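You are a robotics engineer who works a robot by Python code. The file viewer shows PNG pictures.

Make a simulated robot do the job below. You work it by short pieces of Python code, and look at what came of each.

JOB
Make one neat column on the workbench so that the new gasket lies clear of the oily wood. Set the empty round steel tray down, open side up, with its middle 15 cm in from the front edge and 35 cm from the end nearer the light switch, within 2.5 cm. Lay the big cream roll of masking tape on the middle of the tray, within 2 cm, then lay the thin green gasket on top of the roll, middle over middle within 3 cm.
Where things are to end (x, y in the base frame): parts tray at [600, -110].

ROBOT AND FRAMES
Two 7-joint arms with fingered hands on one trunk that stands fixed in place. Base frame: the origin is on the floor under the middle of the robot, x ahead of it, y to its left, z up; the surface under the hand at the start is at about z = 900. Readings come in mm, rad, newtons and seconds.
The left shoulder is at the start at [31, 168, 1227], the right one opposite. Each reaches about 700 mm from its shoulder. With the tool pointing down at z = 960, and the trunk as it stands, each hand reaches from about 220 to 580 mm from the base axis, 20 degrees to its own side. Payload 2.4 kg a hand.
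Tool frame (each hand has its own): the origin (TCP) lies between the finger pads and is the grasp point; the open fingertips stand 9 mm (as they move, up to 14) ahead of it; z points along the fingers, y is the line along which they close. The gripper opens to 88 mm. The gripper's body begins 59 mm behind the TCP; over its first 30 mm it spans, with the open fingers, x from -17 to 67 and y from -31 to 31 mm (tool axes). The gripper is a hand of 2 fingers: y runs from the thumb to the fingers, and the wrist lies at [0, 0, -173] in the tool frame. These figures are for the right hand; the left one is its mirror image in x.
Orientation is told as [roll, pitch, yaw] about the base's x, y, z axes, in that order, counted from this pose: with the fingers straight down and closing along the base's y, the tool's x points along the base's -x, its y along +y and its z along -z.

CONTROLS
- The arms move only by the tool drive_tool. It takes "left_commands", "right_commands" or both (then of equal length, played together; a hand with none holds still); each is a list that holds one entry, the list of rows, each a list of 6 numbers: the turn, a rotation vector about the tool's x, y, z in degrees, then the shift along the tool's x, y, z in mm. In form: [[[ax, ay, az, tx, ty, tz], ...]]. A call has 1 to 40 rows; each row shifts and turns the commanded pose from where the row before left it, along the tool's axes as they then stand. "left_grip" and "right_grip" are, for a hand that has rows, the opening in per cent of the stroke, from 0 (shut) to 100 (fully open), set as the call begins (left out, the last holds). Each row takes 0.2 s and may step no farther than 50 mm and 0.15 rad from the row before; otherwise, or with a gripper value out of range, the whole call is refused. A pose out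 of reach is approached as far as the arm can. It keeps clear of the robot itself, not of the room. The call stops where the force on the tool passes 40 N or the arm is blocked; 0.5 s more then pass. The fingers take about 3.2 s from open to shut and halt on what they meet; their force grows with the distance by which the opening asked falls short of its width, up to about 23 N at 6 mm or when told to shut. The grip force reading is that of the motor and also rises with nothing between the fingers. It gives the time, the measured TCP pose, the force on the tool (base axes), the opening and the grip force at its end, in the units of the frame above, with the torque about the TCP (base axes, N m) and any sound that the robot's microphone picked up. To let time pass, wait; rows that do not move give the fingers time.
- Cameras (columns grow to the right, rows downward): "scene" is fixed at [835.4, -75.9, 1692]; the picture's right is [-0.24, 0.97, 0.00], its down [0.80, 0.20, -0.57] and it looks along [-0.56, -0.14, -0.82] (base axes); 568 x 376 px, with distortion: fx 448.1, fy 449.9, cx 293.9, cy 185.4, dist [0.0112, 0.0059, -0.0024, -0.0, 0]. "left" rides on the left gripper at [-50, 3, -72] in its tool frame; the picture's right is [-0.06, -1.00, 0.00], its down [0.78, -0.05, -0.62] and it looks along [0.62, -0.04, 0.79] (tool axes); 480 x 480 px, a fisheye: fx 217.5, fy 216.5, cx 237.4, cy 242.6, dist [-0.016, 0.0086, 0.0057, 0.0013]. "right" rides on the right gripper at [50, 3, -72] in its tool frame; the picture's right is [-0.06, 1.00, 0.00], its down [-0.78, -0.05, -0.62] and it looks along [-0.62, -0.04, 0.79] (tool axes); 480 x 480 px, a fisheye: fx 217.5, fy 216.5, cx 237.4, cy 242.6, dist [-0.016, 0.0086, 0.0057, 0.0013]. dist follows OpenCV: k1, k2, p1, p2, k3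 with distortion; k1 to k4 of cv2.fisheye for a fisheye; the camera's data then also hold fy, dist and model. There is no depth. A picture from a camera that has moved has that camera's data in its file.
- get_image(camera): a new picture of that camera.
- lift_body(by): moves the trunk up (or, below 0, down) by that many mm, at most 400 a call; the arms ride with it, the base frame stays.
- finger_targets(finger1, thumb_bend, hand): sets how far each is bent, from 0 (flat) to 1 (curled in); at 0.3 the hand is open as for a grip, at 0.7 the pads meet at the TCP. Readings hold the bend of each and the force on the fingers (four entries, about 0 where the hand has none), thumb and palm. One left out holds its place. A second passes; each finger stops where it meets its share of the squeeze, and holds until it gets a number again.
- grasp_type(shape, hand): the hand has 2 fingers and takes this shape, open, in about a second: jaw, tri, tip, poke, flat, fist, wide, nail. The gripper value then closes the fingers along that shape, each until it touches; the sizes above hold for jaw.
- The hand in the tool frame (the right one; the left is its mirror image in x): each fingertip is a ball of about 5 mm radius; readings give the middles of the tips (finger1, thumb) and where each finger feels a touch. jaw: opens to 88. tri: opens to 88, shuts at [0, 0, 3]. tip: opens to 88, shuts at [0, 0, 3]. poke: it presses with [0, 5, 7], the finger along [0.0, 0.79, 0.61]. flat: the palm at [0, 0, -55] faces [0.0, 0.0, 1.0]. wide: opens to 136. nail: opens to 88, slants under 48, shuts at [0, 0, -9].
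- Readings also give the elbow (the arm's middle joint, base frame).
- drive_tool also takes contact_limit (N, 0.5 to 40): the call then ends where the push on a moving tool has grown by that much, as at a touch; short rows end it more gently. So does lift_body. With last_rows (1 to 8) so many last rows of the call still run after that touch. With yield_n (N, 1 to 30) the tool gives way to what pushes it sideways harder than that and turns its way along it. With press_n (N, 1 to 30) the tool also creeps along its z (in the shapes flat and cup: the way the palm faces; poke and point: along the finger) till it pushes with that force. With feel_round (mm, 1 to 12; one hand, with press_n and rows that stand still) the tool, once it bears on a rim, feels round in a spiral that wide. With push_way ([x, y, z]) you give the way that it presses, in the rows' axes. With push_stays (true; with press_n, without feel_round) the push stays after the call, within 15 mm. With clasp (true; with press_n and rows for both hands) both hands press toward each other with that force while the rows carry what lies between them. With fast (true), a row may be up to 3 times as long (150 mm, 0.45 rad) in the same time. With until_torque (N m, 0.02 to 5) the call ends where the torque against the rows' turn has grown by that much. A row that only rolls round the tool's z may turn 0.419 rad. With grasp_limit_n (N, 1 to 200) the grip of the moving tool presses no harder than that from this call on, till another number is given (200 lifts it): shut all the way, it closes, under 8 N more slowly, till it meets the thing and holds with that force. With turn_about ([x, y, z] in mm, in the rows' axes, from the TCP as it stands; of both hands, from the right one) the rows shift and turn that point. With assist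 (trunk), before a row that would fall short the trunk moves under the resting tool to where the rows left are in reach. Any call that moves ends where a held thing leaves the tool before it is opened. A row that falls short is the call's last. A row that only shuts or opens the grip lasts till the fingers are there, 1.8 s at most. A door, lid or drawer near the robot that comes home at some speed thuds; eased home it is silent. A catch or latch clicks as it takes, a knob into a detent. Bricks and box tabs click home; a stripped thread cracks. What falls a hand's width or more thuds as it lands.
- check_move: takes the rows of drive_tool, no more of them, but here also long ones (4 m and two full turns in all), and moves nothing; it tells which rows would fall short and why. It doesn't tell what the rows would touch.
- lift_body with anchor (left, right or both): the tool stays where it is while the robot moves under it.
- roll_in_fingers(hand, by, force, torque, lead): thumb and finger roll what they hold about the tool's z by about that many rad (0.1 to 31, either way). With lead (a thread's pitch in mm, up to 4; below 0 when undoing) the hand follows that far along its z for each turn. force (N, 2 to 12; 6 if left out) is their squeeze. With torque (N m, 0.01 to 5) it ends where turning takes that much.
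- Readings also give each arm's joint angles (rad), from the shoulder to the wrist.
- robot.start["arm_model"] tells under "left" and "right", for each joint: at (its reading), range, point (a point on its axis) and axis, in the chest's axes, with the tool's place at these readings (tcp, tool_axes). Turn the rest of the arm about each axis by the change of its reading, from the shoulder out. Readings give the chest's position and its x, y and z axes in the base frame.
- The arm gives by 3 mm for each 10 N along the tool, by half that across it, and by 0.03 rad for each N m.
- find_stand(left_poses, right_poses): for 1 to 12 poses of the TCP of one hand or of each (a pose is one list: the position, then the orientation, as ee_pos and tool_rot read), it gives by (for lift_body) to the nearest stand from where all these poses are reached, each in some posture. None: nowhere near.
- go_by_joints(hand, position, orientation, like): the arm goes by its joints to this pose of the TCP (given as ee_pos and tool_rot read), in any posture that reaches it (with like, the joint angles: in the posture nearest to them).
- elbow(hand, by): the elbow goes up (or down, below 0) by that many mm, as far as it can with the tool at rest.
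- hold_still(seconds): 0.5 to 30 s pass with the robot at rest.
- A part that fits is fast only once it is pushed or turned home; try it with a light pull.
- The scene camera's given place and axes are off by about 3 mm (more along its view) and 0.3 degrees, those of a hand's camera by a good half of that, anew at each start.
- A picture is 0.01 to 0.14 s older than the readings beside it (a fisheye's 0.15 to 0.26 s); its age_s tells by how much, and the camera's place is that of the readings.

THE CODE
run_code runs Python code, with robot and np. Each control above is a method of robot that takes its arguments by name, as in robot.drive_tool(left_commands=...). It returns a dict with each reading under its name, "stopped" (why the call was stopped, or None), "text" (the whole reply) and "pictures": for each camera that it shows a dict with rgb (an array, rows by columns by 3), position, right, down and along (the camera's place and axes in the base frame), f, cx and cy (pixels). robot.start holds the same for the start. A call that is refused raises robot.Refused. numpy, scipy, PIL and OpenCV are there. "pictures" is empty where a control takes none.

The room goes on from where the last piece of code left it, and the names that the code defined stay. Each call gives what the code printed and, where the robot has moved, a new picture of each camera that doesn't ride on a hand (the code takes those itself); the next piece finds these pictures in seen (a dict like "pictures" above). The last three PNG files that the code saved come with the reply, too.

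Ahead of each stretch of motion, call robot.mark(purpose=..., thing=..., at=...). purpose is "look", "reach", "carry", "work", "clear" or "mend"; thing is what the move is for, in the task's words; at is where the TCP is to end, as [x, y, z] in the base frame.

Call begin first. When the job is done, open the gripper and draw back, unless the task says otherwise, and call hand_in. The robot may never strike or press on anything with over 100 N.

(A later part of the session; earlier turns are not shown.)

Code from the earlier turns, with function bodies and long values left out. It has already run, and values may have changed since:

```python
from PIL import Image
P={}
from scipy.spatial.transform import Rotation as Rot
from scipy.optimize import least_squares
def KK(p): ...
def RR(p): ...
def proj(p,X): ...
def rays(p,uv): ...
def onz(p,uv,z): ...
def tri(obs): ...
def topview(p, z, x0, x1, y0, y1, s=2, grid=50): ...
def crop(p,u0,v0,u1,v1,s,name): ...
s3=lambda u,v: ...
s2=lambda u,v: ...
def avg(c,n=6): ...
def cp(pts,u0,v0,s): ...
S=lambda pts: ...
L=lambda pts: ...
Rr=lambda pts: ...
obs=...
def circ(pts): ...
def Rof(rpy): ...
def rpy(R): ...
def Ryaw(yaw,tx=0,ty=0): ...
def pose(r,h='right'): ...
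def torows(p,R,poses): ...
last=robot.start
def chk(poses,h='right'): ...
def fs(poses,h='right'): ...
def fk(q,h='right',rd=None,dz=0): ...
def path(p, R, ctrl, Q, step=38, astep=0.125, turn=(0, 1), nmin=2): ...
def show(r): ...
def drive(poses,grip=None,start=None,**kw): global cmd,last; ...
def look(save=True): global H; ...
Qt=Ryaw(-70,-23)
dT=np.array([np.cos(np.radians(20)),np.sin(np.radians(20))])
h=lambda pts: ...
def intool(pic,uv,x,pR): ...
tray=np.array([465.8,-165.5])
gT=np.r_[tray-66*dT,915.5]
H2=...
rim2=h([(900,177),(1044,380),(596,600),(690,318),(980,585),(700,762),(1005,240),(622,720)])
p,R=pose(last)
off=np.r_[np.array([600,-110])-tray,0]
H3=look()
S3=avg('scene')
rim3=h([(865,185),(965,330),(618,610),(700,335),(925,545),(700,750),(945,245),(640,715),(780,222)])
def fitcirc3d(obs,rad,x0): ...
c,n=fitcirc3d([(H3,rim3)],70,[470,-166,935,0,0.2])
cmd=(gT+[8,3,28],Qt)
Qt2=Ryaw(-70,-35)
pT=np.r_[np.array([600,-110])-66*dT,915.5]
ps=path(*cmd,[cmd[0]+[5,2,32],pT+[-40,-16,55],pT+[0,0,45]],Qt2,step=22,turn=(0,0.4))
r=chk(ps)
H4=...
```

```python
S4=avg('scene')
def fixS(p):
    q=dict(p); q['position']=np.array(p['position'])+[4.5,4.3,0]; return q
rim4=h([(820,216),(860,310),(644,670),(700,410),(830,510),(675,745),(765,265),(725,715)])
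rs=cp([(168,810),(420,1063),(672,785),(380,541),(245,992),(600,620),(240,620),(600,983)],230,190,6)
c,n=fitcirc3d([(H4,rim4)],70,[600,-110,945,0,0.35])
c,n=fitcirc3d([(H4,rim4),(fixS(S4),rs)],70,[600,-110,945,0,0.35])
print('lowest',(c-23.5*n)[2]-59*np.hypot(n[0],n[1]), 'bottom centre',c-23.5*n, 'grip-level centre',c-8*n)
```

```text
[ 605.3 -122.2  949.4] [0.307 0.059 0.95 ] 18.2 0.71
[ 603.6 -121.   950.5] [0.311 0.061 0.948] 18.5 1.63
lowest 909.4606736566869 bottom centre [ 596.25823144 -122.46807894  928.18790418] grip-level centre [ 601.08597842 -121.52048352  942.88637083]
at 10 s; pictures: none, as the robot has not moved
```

```python
pT=np.array([535.5,-123,915.5])
robot.mark(purpose='carry',thing='empty round steel tray',at=pT.tolist())
ps=path(*cmd,[pT+[0,0,40],pT+[0,0,25],pT],Qt,step=5,turn=(0.15,0.9))
drive(ps,start=cmd,contact_limit=4)
H5=look(); S5=avg('scene')
Image.fromarray(topview(fixS(S5),923,500,700,-210,-10,5,10)).save('a.png')
```

```text
stopped: None
time_s: 12.8
right_ee_pos: [533.9, -123.5, 916.3]
right_tool_rot: [0.405, -0.002, -1.228]
right_ft_force: [0.7, -0.4, -1.3]
right_torque: [-0.01, 0.0, -0.01]
right_width: 1.2
right_grip_force: 23.0
right_shape: jaw
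right_bend: [0.72, 0.71]
right_finger forces: [20.9, 0.0, 0.0, 0.1, 20.9, 0.1]
right_fingertips: [[-0.1, 4.3, 2.1], [0.1, -4.4, 2.6]]
right_touch: [[0.0, 1.7, 2.0], [0.3, -1.0, 1.9]]
right_joint angles: [0.906, 0.393, -0.827, 1.201, 0.742, -1.262, 0.187]
right_elbow: [240.1, -253.4, 1074.3]
right joints allow a turn about the tool's z of: [3.665, -3.316]
trunk travel left (down, up): [-456.0, 394.0]
chest position: [15.0, -0.1, 1226.7]
chest axes: [[0.9989, 0.0, -0.0466], [0.0, 1.0, 0.0006], [0.0466, -0.0006, 0.9989]]
at 13 s; pictures: scene, h.png, a.png
```

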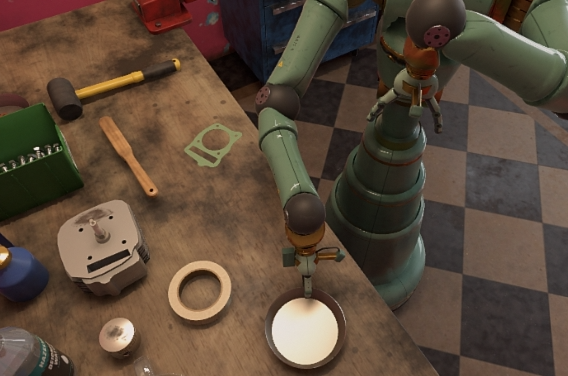

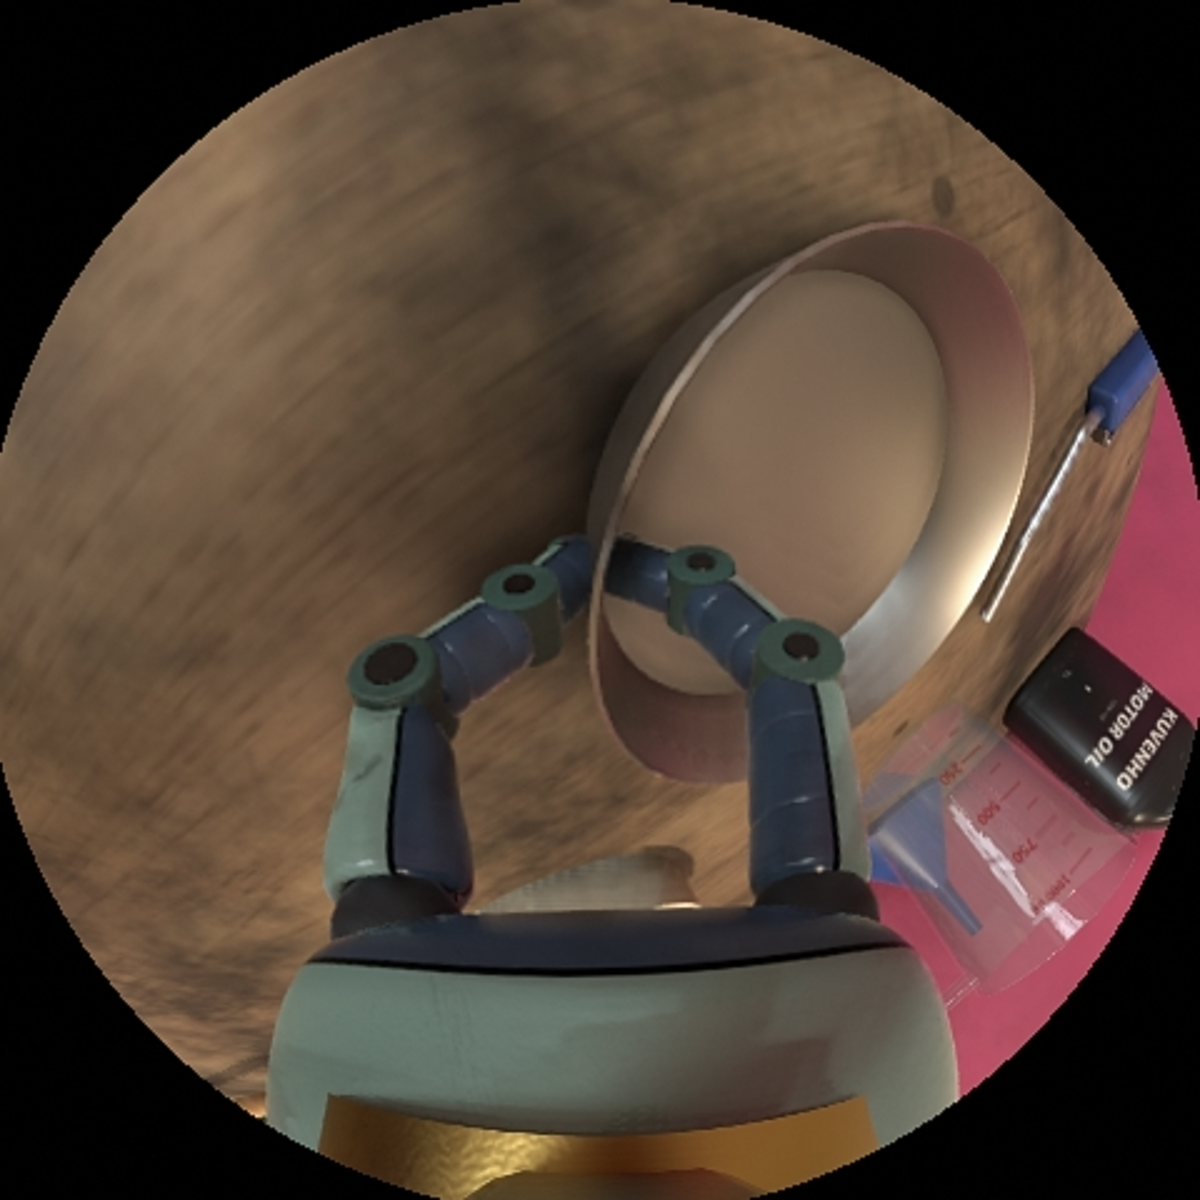

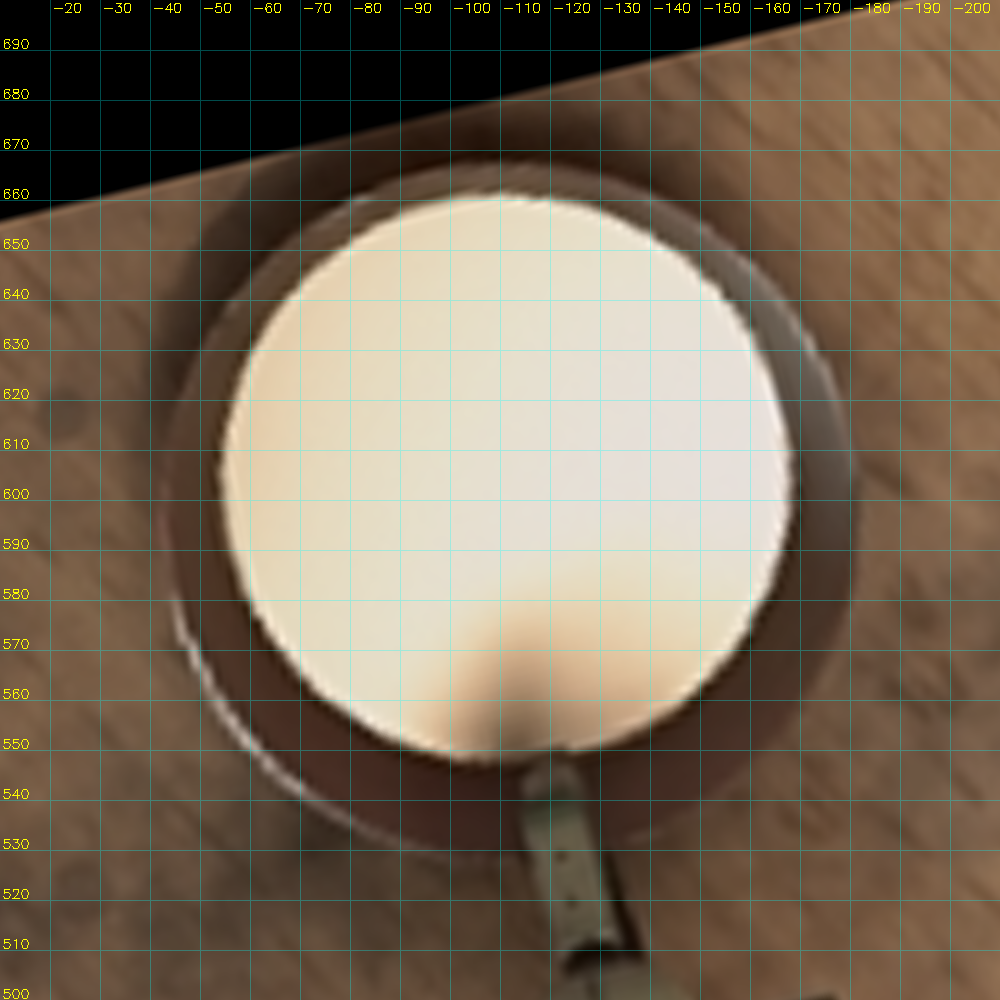

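```python
def dirv(a): return np.array([np.cos(np.radians(a)),np.sin(np.radians(a))])
roll=np.array([579.5,-311.])
Qr=Ryaw(-60,0,-23); print(Qr.round(2))
tipR=np.r_[roll-47*dirv(30),918]; gR=tipR-3*Qr[:,2]
preR=gR+[0,0,42]-Qr[:,2]*[1,1,0]*20
Qp=Ryaw(-40,0,-23); tipP=np.r_[np.array([598,-112])-47*dirv(50),919.5]; gP=tipP-3*Qp[:,2]
r=chk([(preR,Qr),(gR,Qr),(gR+[0,0,50],Qr),(gP+[0,0,50],Qp),(gP,Qp)])
if 'every row is in reach' in r['text'] and Qr[0,2]>0:
    robot.mark(purpose='clear',thing='empty round steel tray',at=(cmd[0]-Qt[:,2]*30).round(1).tolist())
    drive([cmd],grip=17,start=cmd)
    robot.mark(purpose='reach',thing='big cream roll of masking tape',at=gR.round(1).tolist())
    ps=path(*cmd,[cmd[0]-Qt[:,2]*45,cmd[0]-Qt[:,2]*70,preR+[0,30,30],preR],Qr,step=28,turn=(0.15,1))
    drive(ps,grip=40,start=cmd)
    H6=look(); print(cmd[0])
    Image.fromarray(topview(H6,924,500,660,-390,-230,6,10)).save('a.png')
    S6=avg('scene')
    Image.fromarray(topview(fixS(S6),923,500,700,-210,-10,5,10)).save('b.png')
```

```text
[[-0.46  0.87  0.2 ]
 [ 0.8   0.5  -0.34]
 [-0.39  0.   -0.92]]
every row is in reach
right fingertips at the last pose, as now bent (base frame): [[571.0, -144.0, 920.0], [565.0, -150.0, 920.0]]
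stopped: None
time_s: 13.8
right_ee_pos: [534.1, -123.3, 916.2]
right_tool_rot: [0.405, -0.002, -1.228]
right_ft_force: [-0.5, 0.3, -0.4]
right_mean force: [0.05, -0.06, -0.09]
right_torque: [0.01, 0.0, -0.01]
right_width: 15.8
right_grip_force: 0.0
right_shape: jaw
right_bend: [0.64, 0.63]
right_finger forces: [0.1, 0.1, 0.0, 0.0, 0.1, 0.1]
right_fingertips: [[-0.1, 11.9, 2.9], [0.4, -13.1, 2.5]]
right_joint angles: [0.908, 0.391, -0.827, 1.197, 0.742, -1.26, 0.187]
right_elbow: [238.0, -253.0, 1071.7]
right joints allow a turn about the tool's z of: [3.665, -3.316]
trunk travel left (down, up): [-456.0, 394.0]
chest position: [14.8, 0.0, 1226.7]
chest axes: [[0.9989, 0.0, -0.0465], [0.0, 1.0, 0.0006], [0.0465, -0.0006, 0.9989]]
stopped: None
time_s: 16.7
right_ee_pos: [532.2, -325.3, 962.0]
right_tool_rot: [0.004, -0.395, -1.052]
right_ft_force: [-0.6, -0.2, 1.1]
right_torque: [0.04, 0.01, -0.03]
right_width: 35.8
right_grip_force: 0.0
right_shape: jaw
right_bend: [0.54, 0.53]
right_finger forces: [0.1, 0.0, 0.0, 0.0, 0.0, 0.0]
right_fingertips: [[0.1, 22.3, 2.6], [0.4, -24.1, 2.5]]
right_joint angles: [1.119, 0.6, -0.937, 0.979, 0.67, -1.491, -0.269]
right_elbow: [248.2, -301.1, 1131.6]
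right joints allow a turn about the tool's z of: [3.84, -2.793]
trunk travel left (down, up): [-456.0, 394.0]
chest position: [14.9, -0.5, 1226.7]
chest axes: [[0.9989, 0.0, -0.0466], [0.0, 1.0, 0.001], [0.0466, -0.001, 0.9989]]
[ 534.30339804 -326.71718908  962.76151456]
at 17 s; pictures: scene, h.png, a.png, b.png
```

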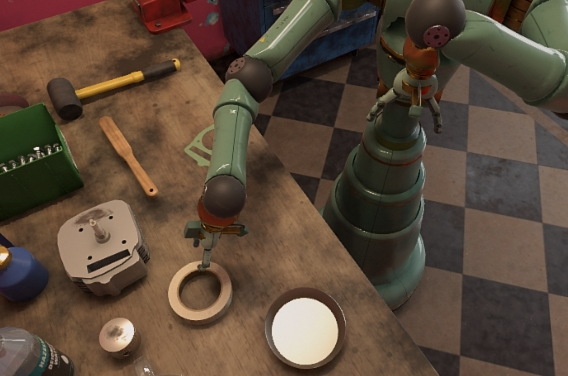

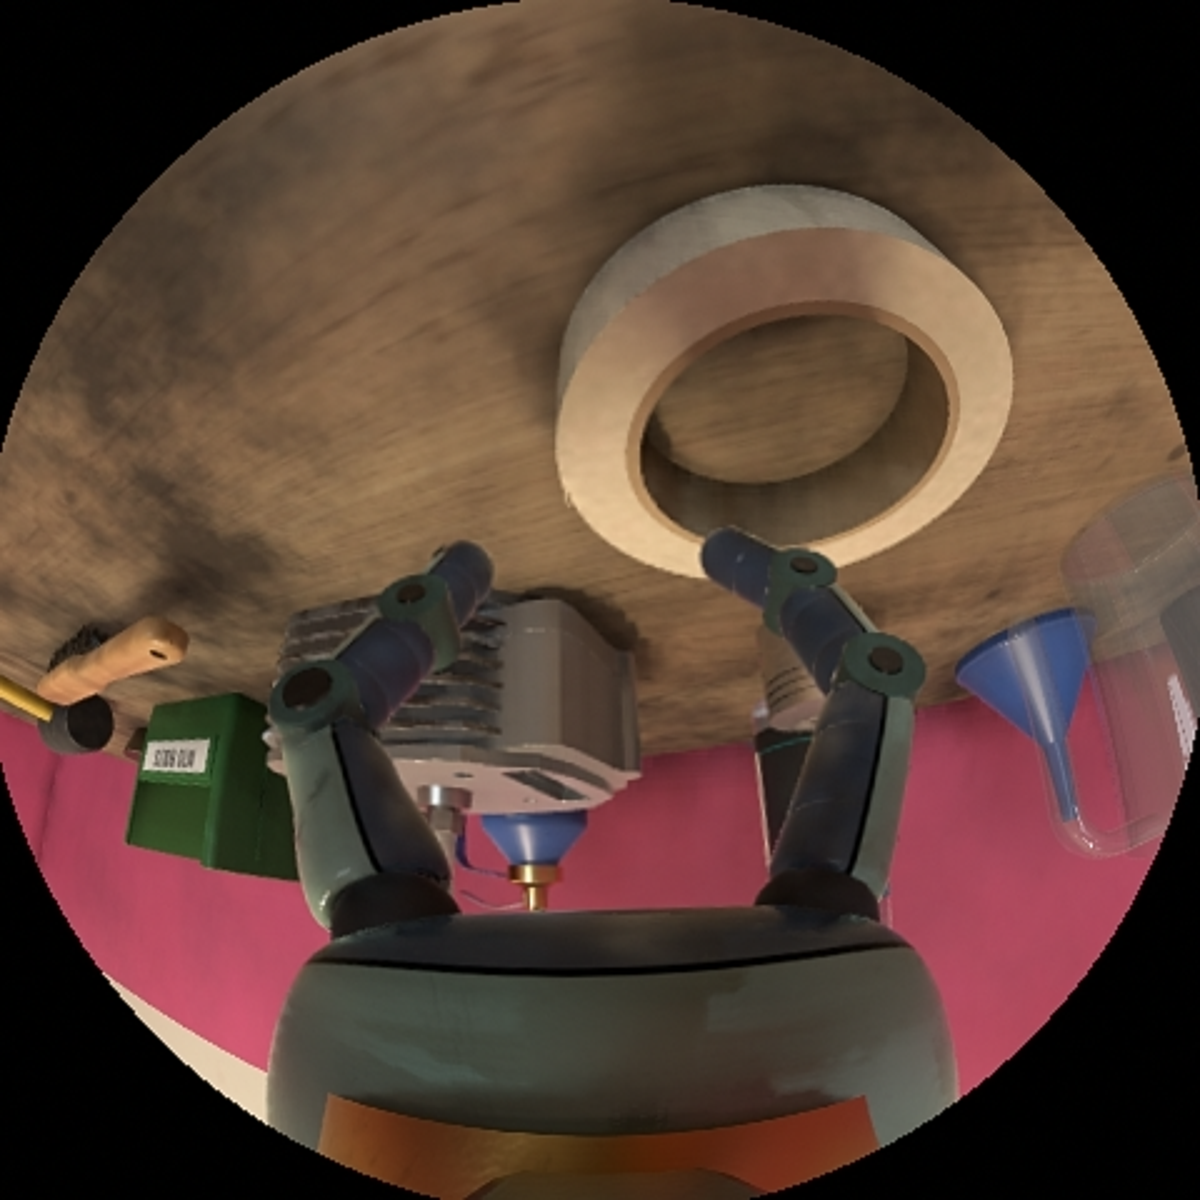

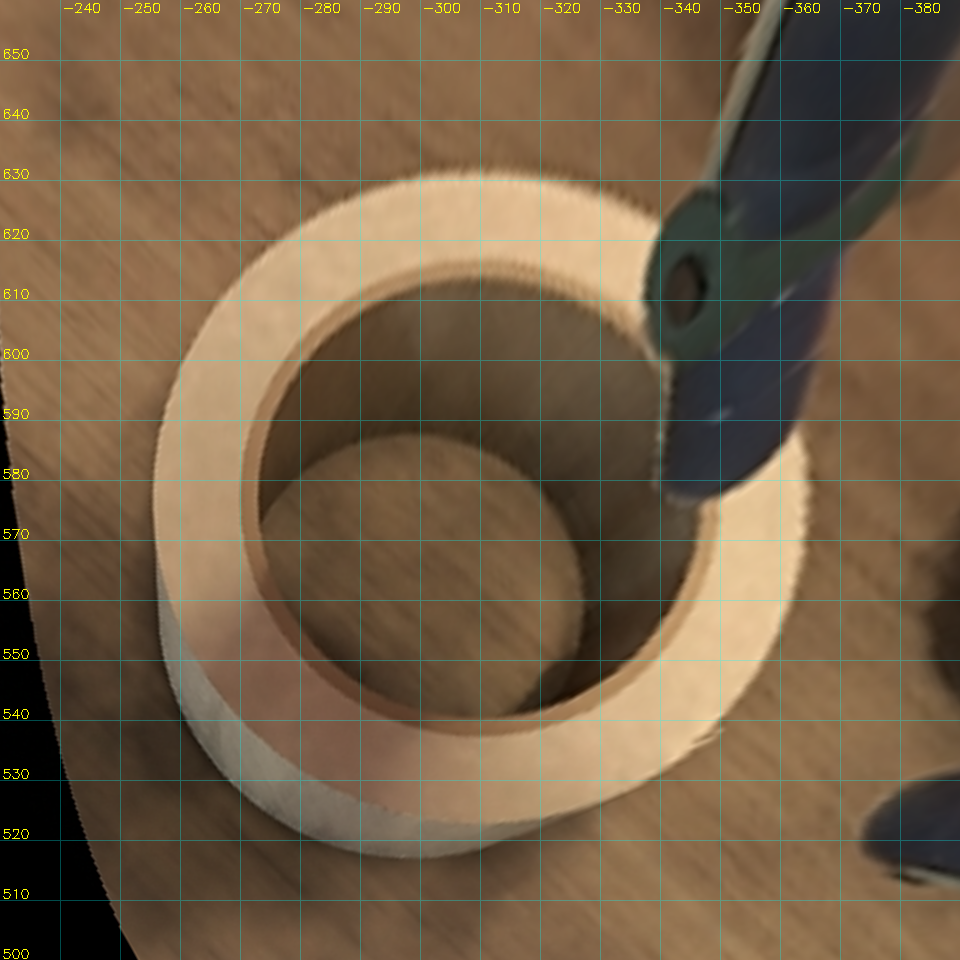

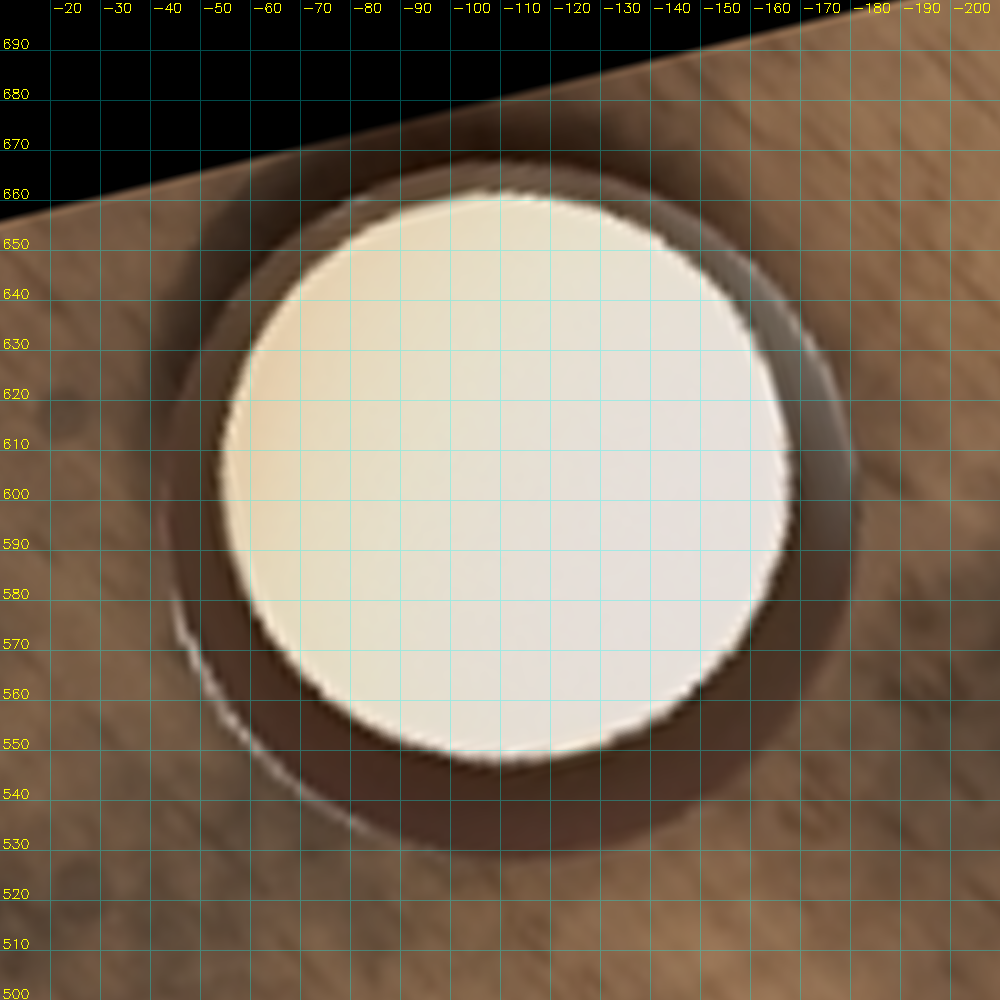

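```python
p,R=pose(last)
print(R.T@(H6['position']-p))
ro=h([(810,227),(1012,375),(556,440),(690,577),(880,545),(625,305),(965,275),(600,538),(975,470)])
ri=h([(825,314),(948,400),(640,455),(690,530),(880,505),(700,352)])
rb=h([(780,184),(640,232),(880,208)])
rib=h([(750,483),(906,360),(860,443),(665,455)])
for z in [921,922,923]: print(z,circ(onz(H6,ro,z)),circ(onz(H6,ri,z)))
for z in [896,898,900]: print(z,circ(onz(H6,rib,z)))
for z in [921,922,923,924]: print(z,circ(onz(P['right'],obs['roll_o'][1][1],z)))
```

```text
[ 51.5912607    3.02214756 -70.57675569]
921 [ 578.7 -311.9   55.8] [ 578.5 -311.    37.3]
922 [ 577.7 -311.3   55.2] [ 577.5 -310.4   36.8]
923 [ 576.8 -310.7   54.5] [ 576.6 -309.8   36.4]
896 [ 579.7 -312.    37.9]
898 [ 578.2 -311.    37.2]
900 [ 576.7 -310.1   36.5]
921 [ 583.3 -310.6   57. ]
922 [ 582.1 -310.6   56.8]
923 [ 580.9 -310.7   56.6]
924 [ 579.7 -310.7   56.4]
at 17 s; pictures: none, as the robot has not moved
```

```python
cmd=(cmd[0]+[-1.5,0.3,0.2],cmd[1])
roll=np.array([579,-311.3])
tipR=np.r_[roll-46.3*dirv(30),916.8]; gR=tipR-2.7*Qr[:,2]
robot.mark(purpose='reach',thing='big cream roll of masking tape',at=gR.round(1).tolist())
drive(path(*cmd,[gR],Qr,step=12),start=cmd)
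if last['stopped'] is None:
    drive([cmd],grip=0,start=cmd)
    H7=look(); print(cmd[0])
```

```text
stopped: None
time_s: 18.5
right_ee_pos: [538.2, -332.3, 919.4]
right_tool_rot: [0.0, -0.402, -1.052]
right_ft_force: [0.7, 0.1, 0.4]
right_torque: [0.03, 0.01, -0.01]
right_width: 35.8
right_grip_force: 0.0
right_shape: jaw
right_bend: [0.54, 0.53]
right_finger forces: [0.2, 0.0, 0.1, 0.0, 0.0, 0.0]
right_fingertips: [[0.1, 22.3, 2.6], [0.4, -24.1, 2.5]]
right_joint angles: [1.096, 0.522, -0.949, 0.771, 0.639, -1.332, -0.318]
right_elbow: [253.1, -283.2, 1121.3]
right joints allow a turn about the tool's z of: [3.665, -2.793]
trunk travel left (down, up): [-456.0, 394.0]
chest position: [15.0, -0.5, 1226.7]
chest axes: [[0.9989, 0.0, -0.0466], [0.0, 1.0, 0.001], [0.0466, -0.001, 0.9989]]
stopped: None
time_s: 20.1
right_ee_pos: [538.2, -332.3, 919.4]
right_tool_rot: [0.002, -0.402, -1.052]
right_ft_force: [0.3, 0.7, -0.1]
right_mean force: [-0.01, 0.08, -0.07]
right_torque: [0.0, -0.05, 0.0]
right_width: 13.9
right_grip_force: 22.8
right_shape: jaw
right_bend: [0.66, 0.64]
right_finger forces: [20.6, 0.0, 0.0, 0.2, 20.7, 0.1]
right_fingertips: [[0.3, 9.8, 3.1], [-0.4, -10.3, 2.1]]
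right_touch: [[-0.1, 8.4, 2.6], [-0.3, -8.2, 1.9]]
right_joint angles: [1.096, 0.522, -0.949, 0.773, 0.639, -1.332, -0.318]
right_elbow: [253.1, -283.2, 1121.3]
right joints allow a turn about the tool's z of: [3.665, -2.793]
trunk travel left (down, up): [-456.0, 394.0]
chest position: [15.0, -0.5, 1226.7]
chest axes: [[0.9989, 0.0, -0.0466], [0.0, 1.0, 0.001], [0.0466, -0.001, 0.9989]]
[ 538.37553678 -333.53636568  919.2853631 ]
at 20 s; pictures: scene, h.png
```

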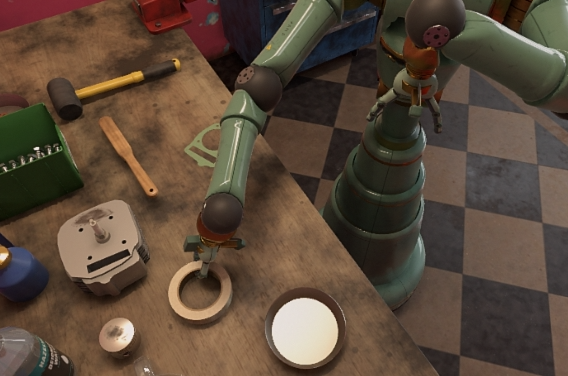

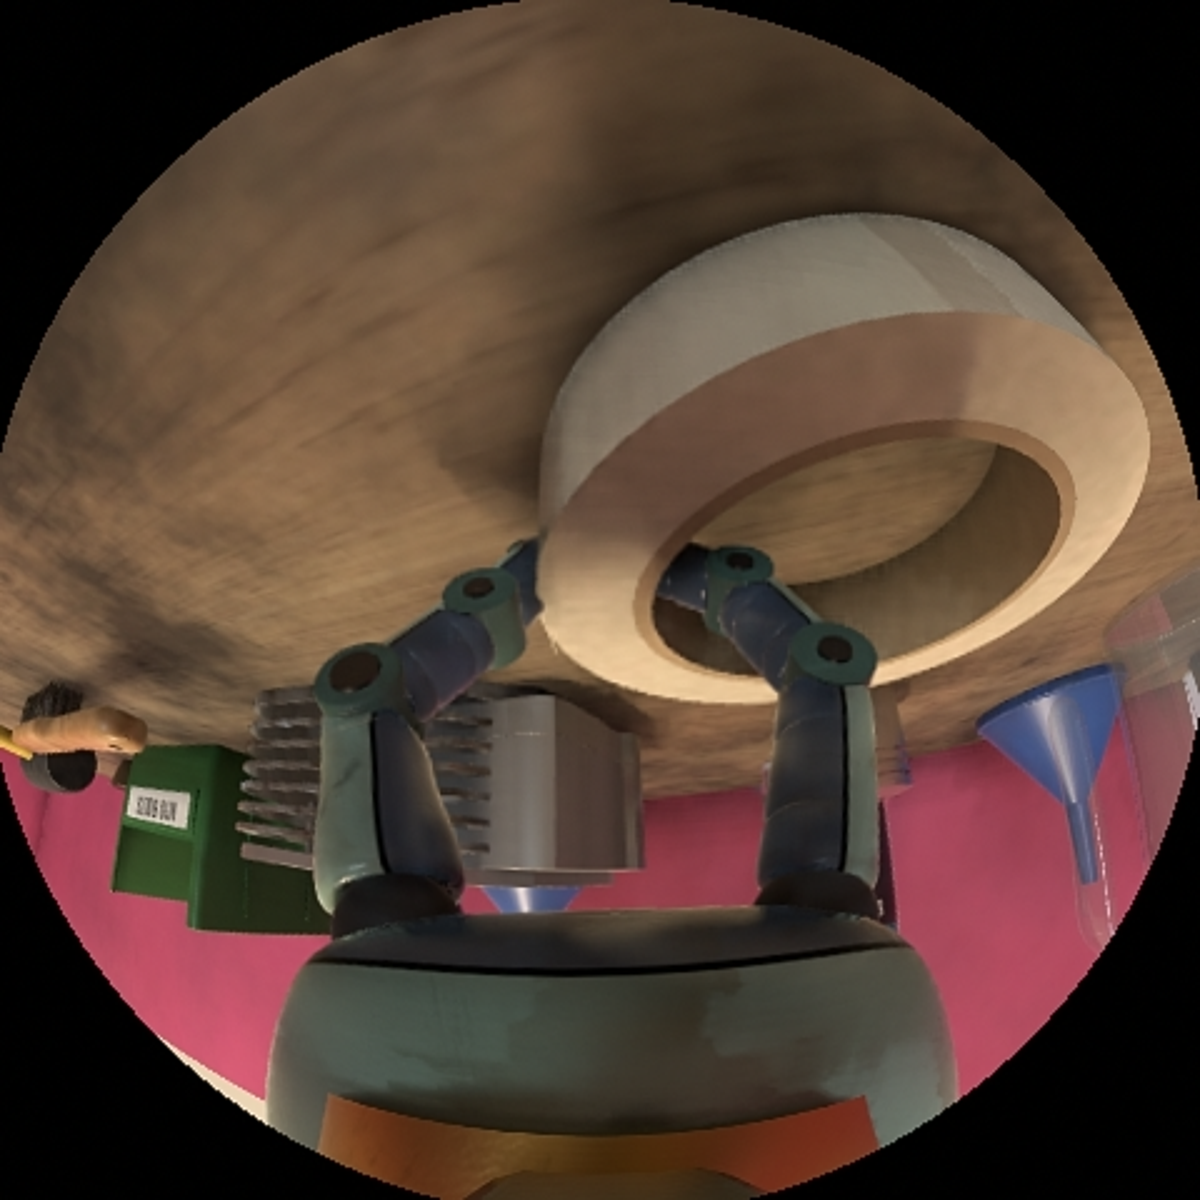

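```python
trayC=np.array([598,-112.])
gP=np.r_[trayC-46.3*dirv(50),918]-2.7*Qp[:,2]
robot.mark(purpose='carry',thing='big cream roll of masking tape',at=gP.round(1).tolist())
drive(path(*cmd,[gR+[0,0,45],gR+[6,35,58]],Ryaw(-56,0,-23),step=16,turn=(0.3,1)),start=cmd)
H8=look(); print(cmd[0])
```

```text
stopped: None
time_s: 21.7
right_ee_pos: [543.6, -298.4, 977.7]
right_tool_rot: [0.003, -0.403, -0.987]
right_ft_force: [0.5, 0.3, -1.6]
right_torque: [-0.04, 0.04, -0.02]
right_width: 14.3
right_grip_force: 22.7
right_shape: jaw
right_bend: [0.66, 0.64]
right_finger forces: [21.8, 0.0, 0.0, 0.0, 21.8, 0.0]
right_fingertips: [[0.8, 10.6, 4.0], [0.1, -9.2, 1.4]]
right_touch: [[0.9, 8.7, 2.8], [-0.2, -7.0, 2.2]]
right_joint angles: [1.169, 0.562, -0.981, 0.991, 0.686, -1.515, -0.283]
right_elbow: [254.9, -287.6, 1136.8]
right joints allow a turn about the tool's z of: [4.014, -2.793]
trunk travel left (down, up): [-456.0, 394.0]
chest position: [15.1, -0.5, 1226.3]
chest axes: [[0.9989, 0.0, -0.0469], [0.0, 1.0, 0.001], [0.0469, -0.001, 0.9989]]
[ 544.37553678 -298.53636568  977.2853631 ]
at 22 s; pictures: scene, h.png
```

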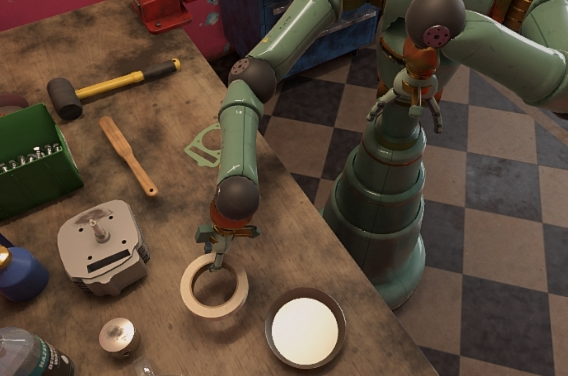

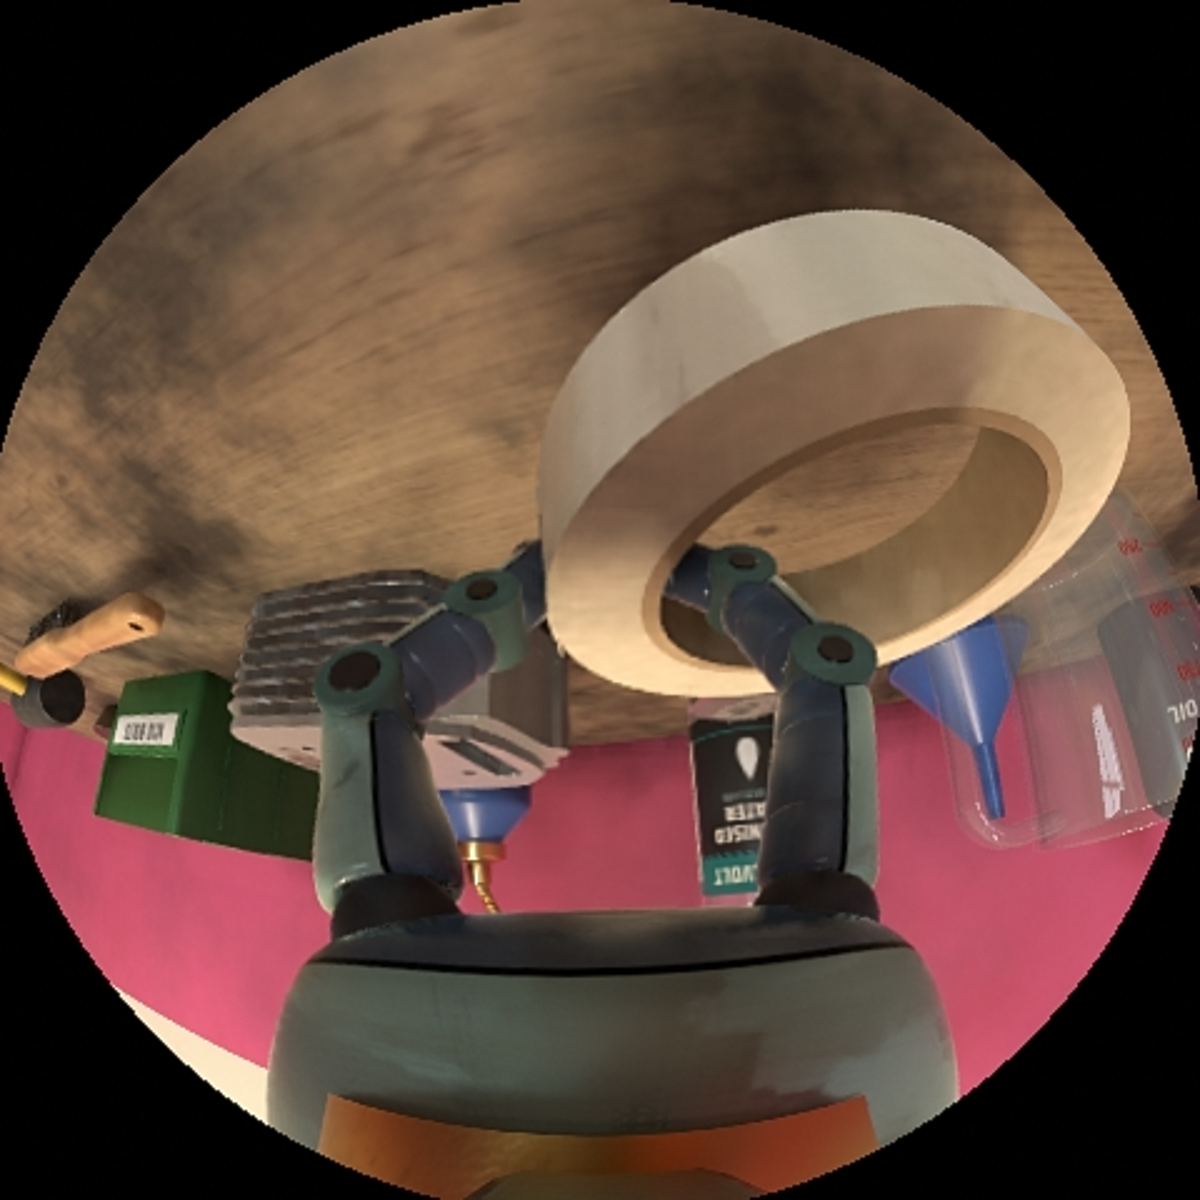

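```python
def nomcam(pic,p,R):
    q=dict(pic); q['position']=np.array(p)+R@np.array([50,3,-72.]); return q
p,R=pose(last)
ro8=h([(975,305),(1130,415),(546,590),(715,697),(900,660),(600,480),(720,382),(1085,338),(575,660),(1060,560)])
c,n=fitcirc3d([(nomcam(H8,p,R),ro8)],56,[583,-272,978,0,0])
cin=R.T@(c-p); nin=R.T@n; print(cin,nin)
Qp=Rot.from_rotvec(np.r_[dirv(-40),0]*2,degrees=True).as_matrix()@Ryaw(-40,0,-23)
print('normal at place',Qp@nin)
over=np.r_[trayC,0]-Qp@(cin-12*nin); over[2]=gR[2]+38
ps=path(*cmd,[over+[-5,-50,22],over+[0,0,16],over],Qp,step=24)
r=chk(ps)
if 'every row is in reach' in r['text'] and (Qp@nin)[2]>0.995:
    drive(ps,start=cmd)
    H9=look(); print(cmd[0])
    S9=avg('scene'); crop(S9,240,240,380,376,7,'a.png')
```

```text
[ 585.5 -274.5  979.3] [0.062 0.045 0.997] 4.4 0.21
[-3.53238601 48.14355617 -0.09952389] [-0.38835245  0.07927511 -0.91809468]
normal at place [0.02760776 0.03484296 0.9990114 ]
every row is in reach
right fingertips at the last pose, as now bent (base frame): [[573.0, -139.0, 955.0], [559.0, -154.0, 956.0]]
stopped: None
time_s: 24.3
right_ee_pos: [564.8, -145.1, 956.7]
right_tool_rot: [0.045, -0.405, -0.726]
right_ft_force: [-0.6, 0.2, -1.2]
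right_torque: [-0.04, 0.04, -0.02]
right_width: 14.2
right_grip_force: 22.8
right_shape: jaw
right_bend: [0.66, 0.64]
right_finger forces: [22.2, 0.1, 0.0, 0.0, 22.1, 0.1]
right_fingertips: [[0.8, 10.6, 4.0], [0.1, -9.2, 1.4]]
right_touch: [[1.0, 9.5, 2.8], [0.2, -7.2, 2.2]]
right_joint angles: [1.166, 0.264, -1.044, 0.937, 0.616, -1.445, -0.295]
right_elbow: [276.5, -213.6, 1121.2]
right joints allow a turn about the tool's z of: [3.84, -2.793]
trunk travel left (down, up): [-456.0, 394.0]
chest position: [15.3, 0.2, 1226.3]
chest axes: [[0.9989, 0.0, -0.047], [0.0, 1.0, 0.0004], [0.047, -0.0004, 0.9989]]
[ 564.97601623 -146.33509492  957.2853631 ]
at 24 s; pictures: scene, h.png, a.png
```

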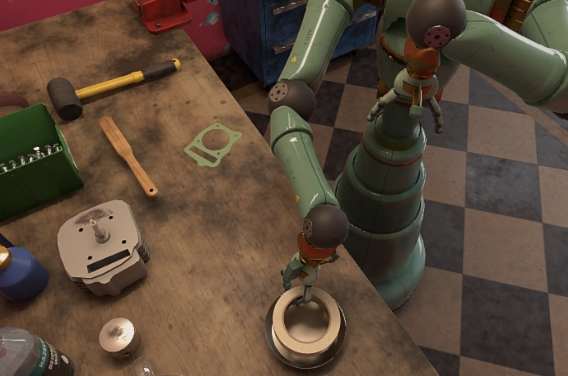

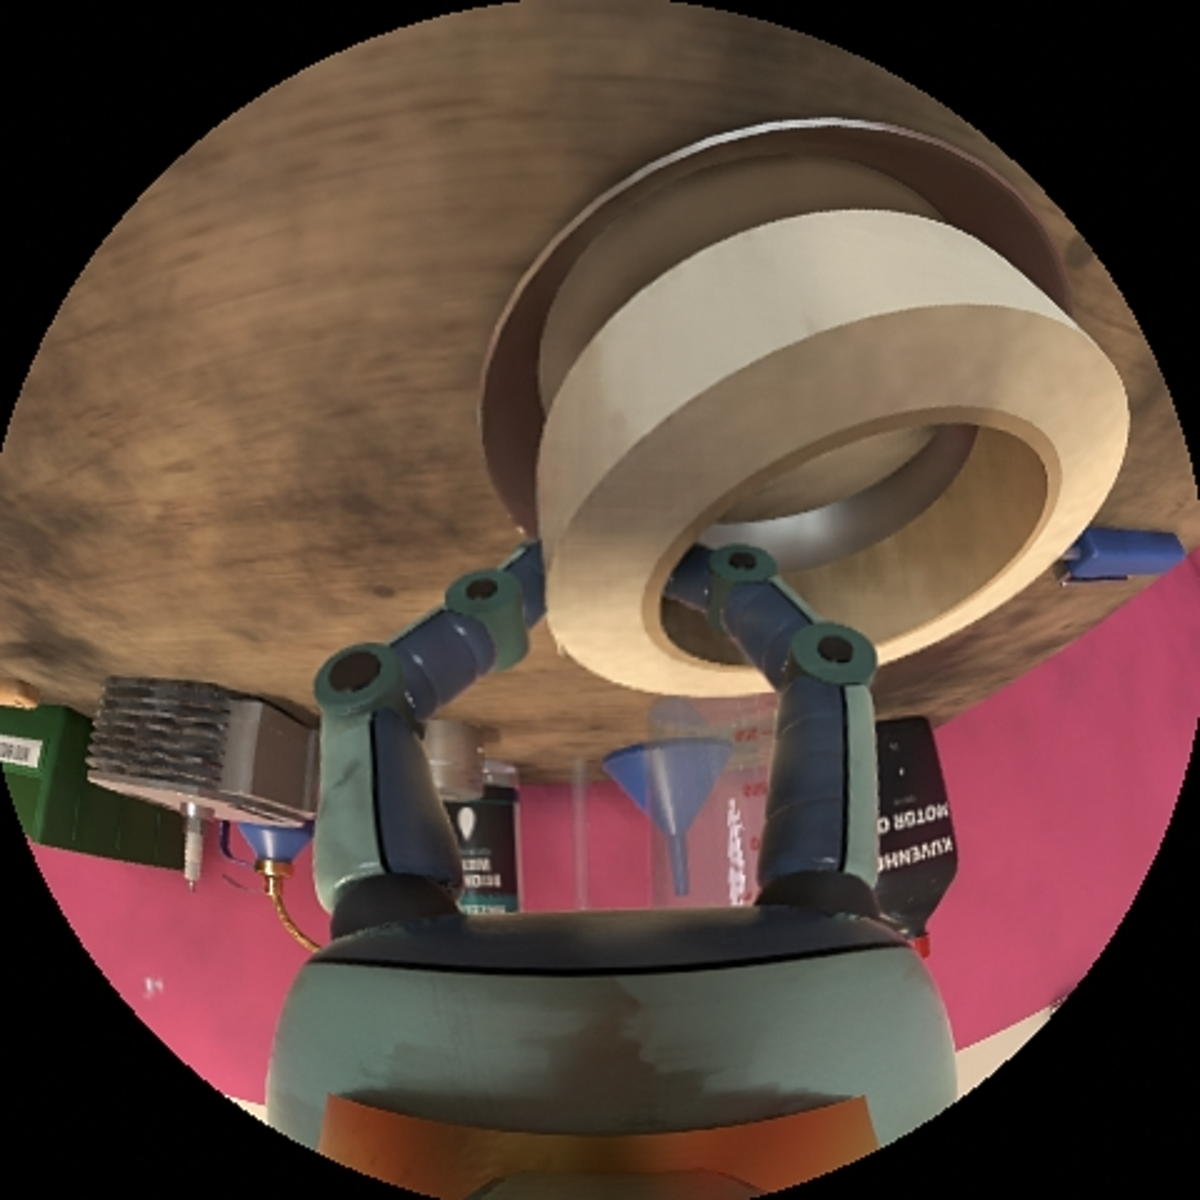

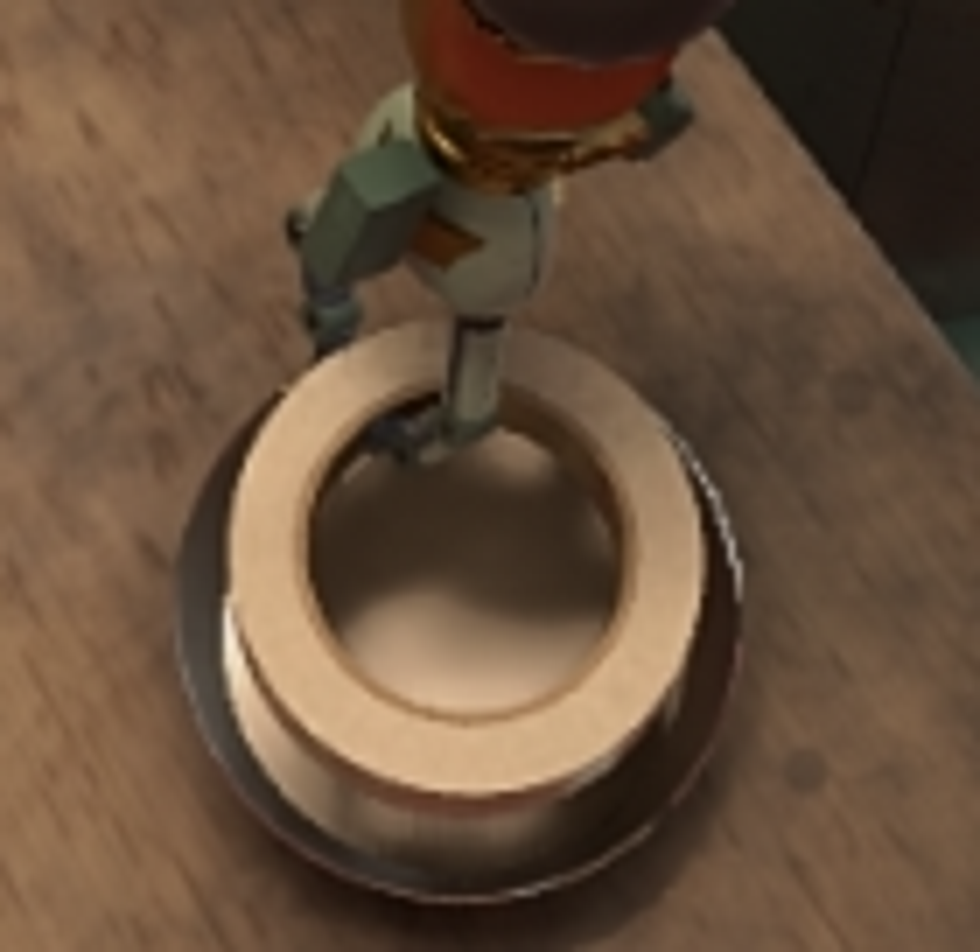

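```python
p,R=pose(last)
rim9=h([(820,117),(478,410),(520,528),(545,245),(660,160),(1000,178),(1065,270),(940,495),(850,553),(976,432)])
ct,nt=fitcirc3d([(nomcam(H9,p,R),rim9)],70,[598,-112,922,0,0])
cr=p+R@(cin-12*nin); print('roll',cr)
d=(ct-cr)[:2]; print(d)
if np.linalg.norm(d)<5:
    gP=np.r_[cmd[0][:2]+0.7*d,gR[2]+0.5]
    robot.mark(purpose='carry',thing='big cream roll of masking tape',at=gP.round(1).tolist())
    drive(path(*cmd,[gP+[0,0,25],gP],Qp,step=5),start=cmd,contact_limit=3)
    H10=look(); print(cmd[0])
    S10=avg('scene'); Image.fromarray(topview(fixS(S10),923,500,700,-210,-10,5,10)).save('a.png')
```

```text
[ 600.2 -110.6  919.2] [0.108 0.114 0.988] 9.1 8.89
roll [ 598.23748488 -111.08584138  948.18255759]
[1.93882013 0.51143057]
stopped: stopped in row 9 (right hand): the force on the tool changed by as much as was asked; the commanded pose now lies on the row's line, as far along as the tool got
time_s: 26.8
right_ee_pos: [567.6, -144.4, 922.9]
right_tool_rot: [0.045, -0.403, -0.726]
right_ft_force: [0.5, -0.1, -0.9]
right_torque: [-0.01, -0.02, -0.01]
right_width: 14.2
right_grip_force: 22.9
right_shape: jaw
right_bend: [0.66, 0.64]
right_finger forces: [21.6, 0.0, 0.0, 0.0, 21.4, 0.0]
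right_fingertips: [[0.8, 10.6, 4.0], [0.2, -10.6, 1.6]]
right_touch: [[0.2, 8.9, 2.7], [0.1, -6.7, 1.8]]
right_joint angles: [1.138, 0.208, -1.052, 0.792, 0.59, -1.328, -0.318]
right_elbow: [278.7, -199.3, 1114.6]
right joints allow a turn about the tool's z of: [3.665, -2.793]
trunk travel left (down, up): [-456.0, 394.0]
chest position: [15.2, 0.3, 1226.3]
chest axes: [[0.9989, 0.0, -0.0469], [0.0, 1.0, 0.0003], [0.0469, -0.0003, 0.9989]]
stopped in row 9 (right hand): the force on the tool changed by as much as was asked; the commanded pose now lies on the row's line, as far along as the tool got
[ 566.33319032 -145.97709352  919.7853631 ]
at 27 s; pictures: scene, h.png, a.png
```

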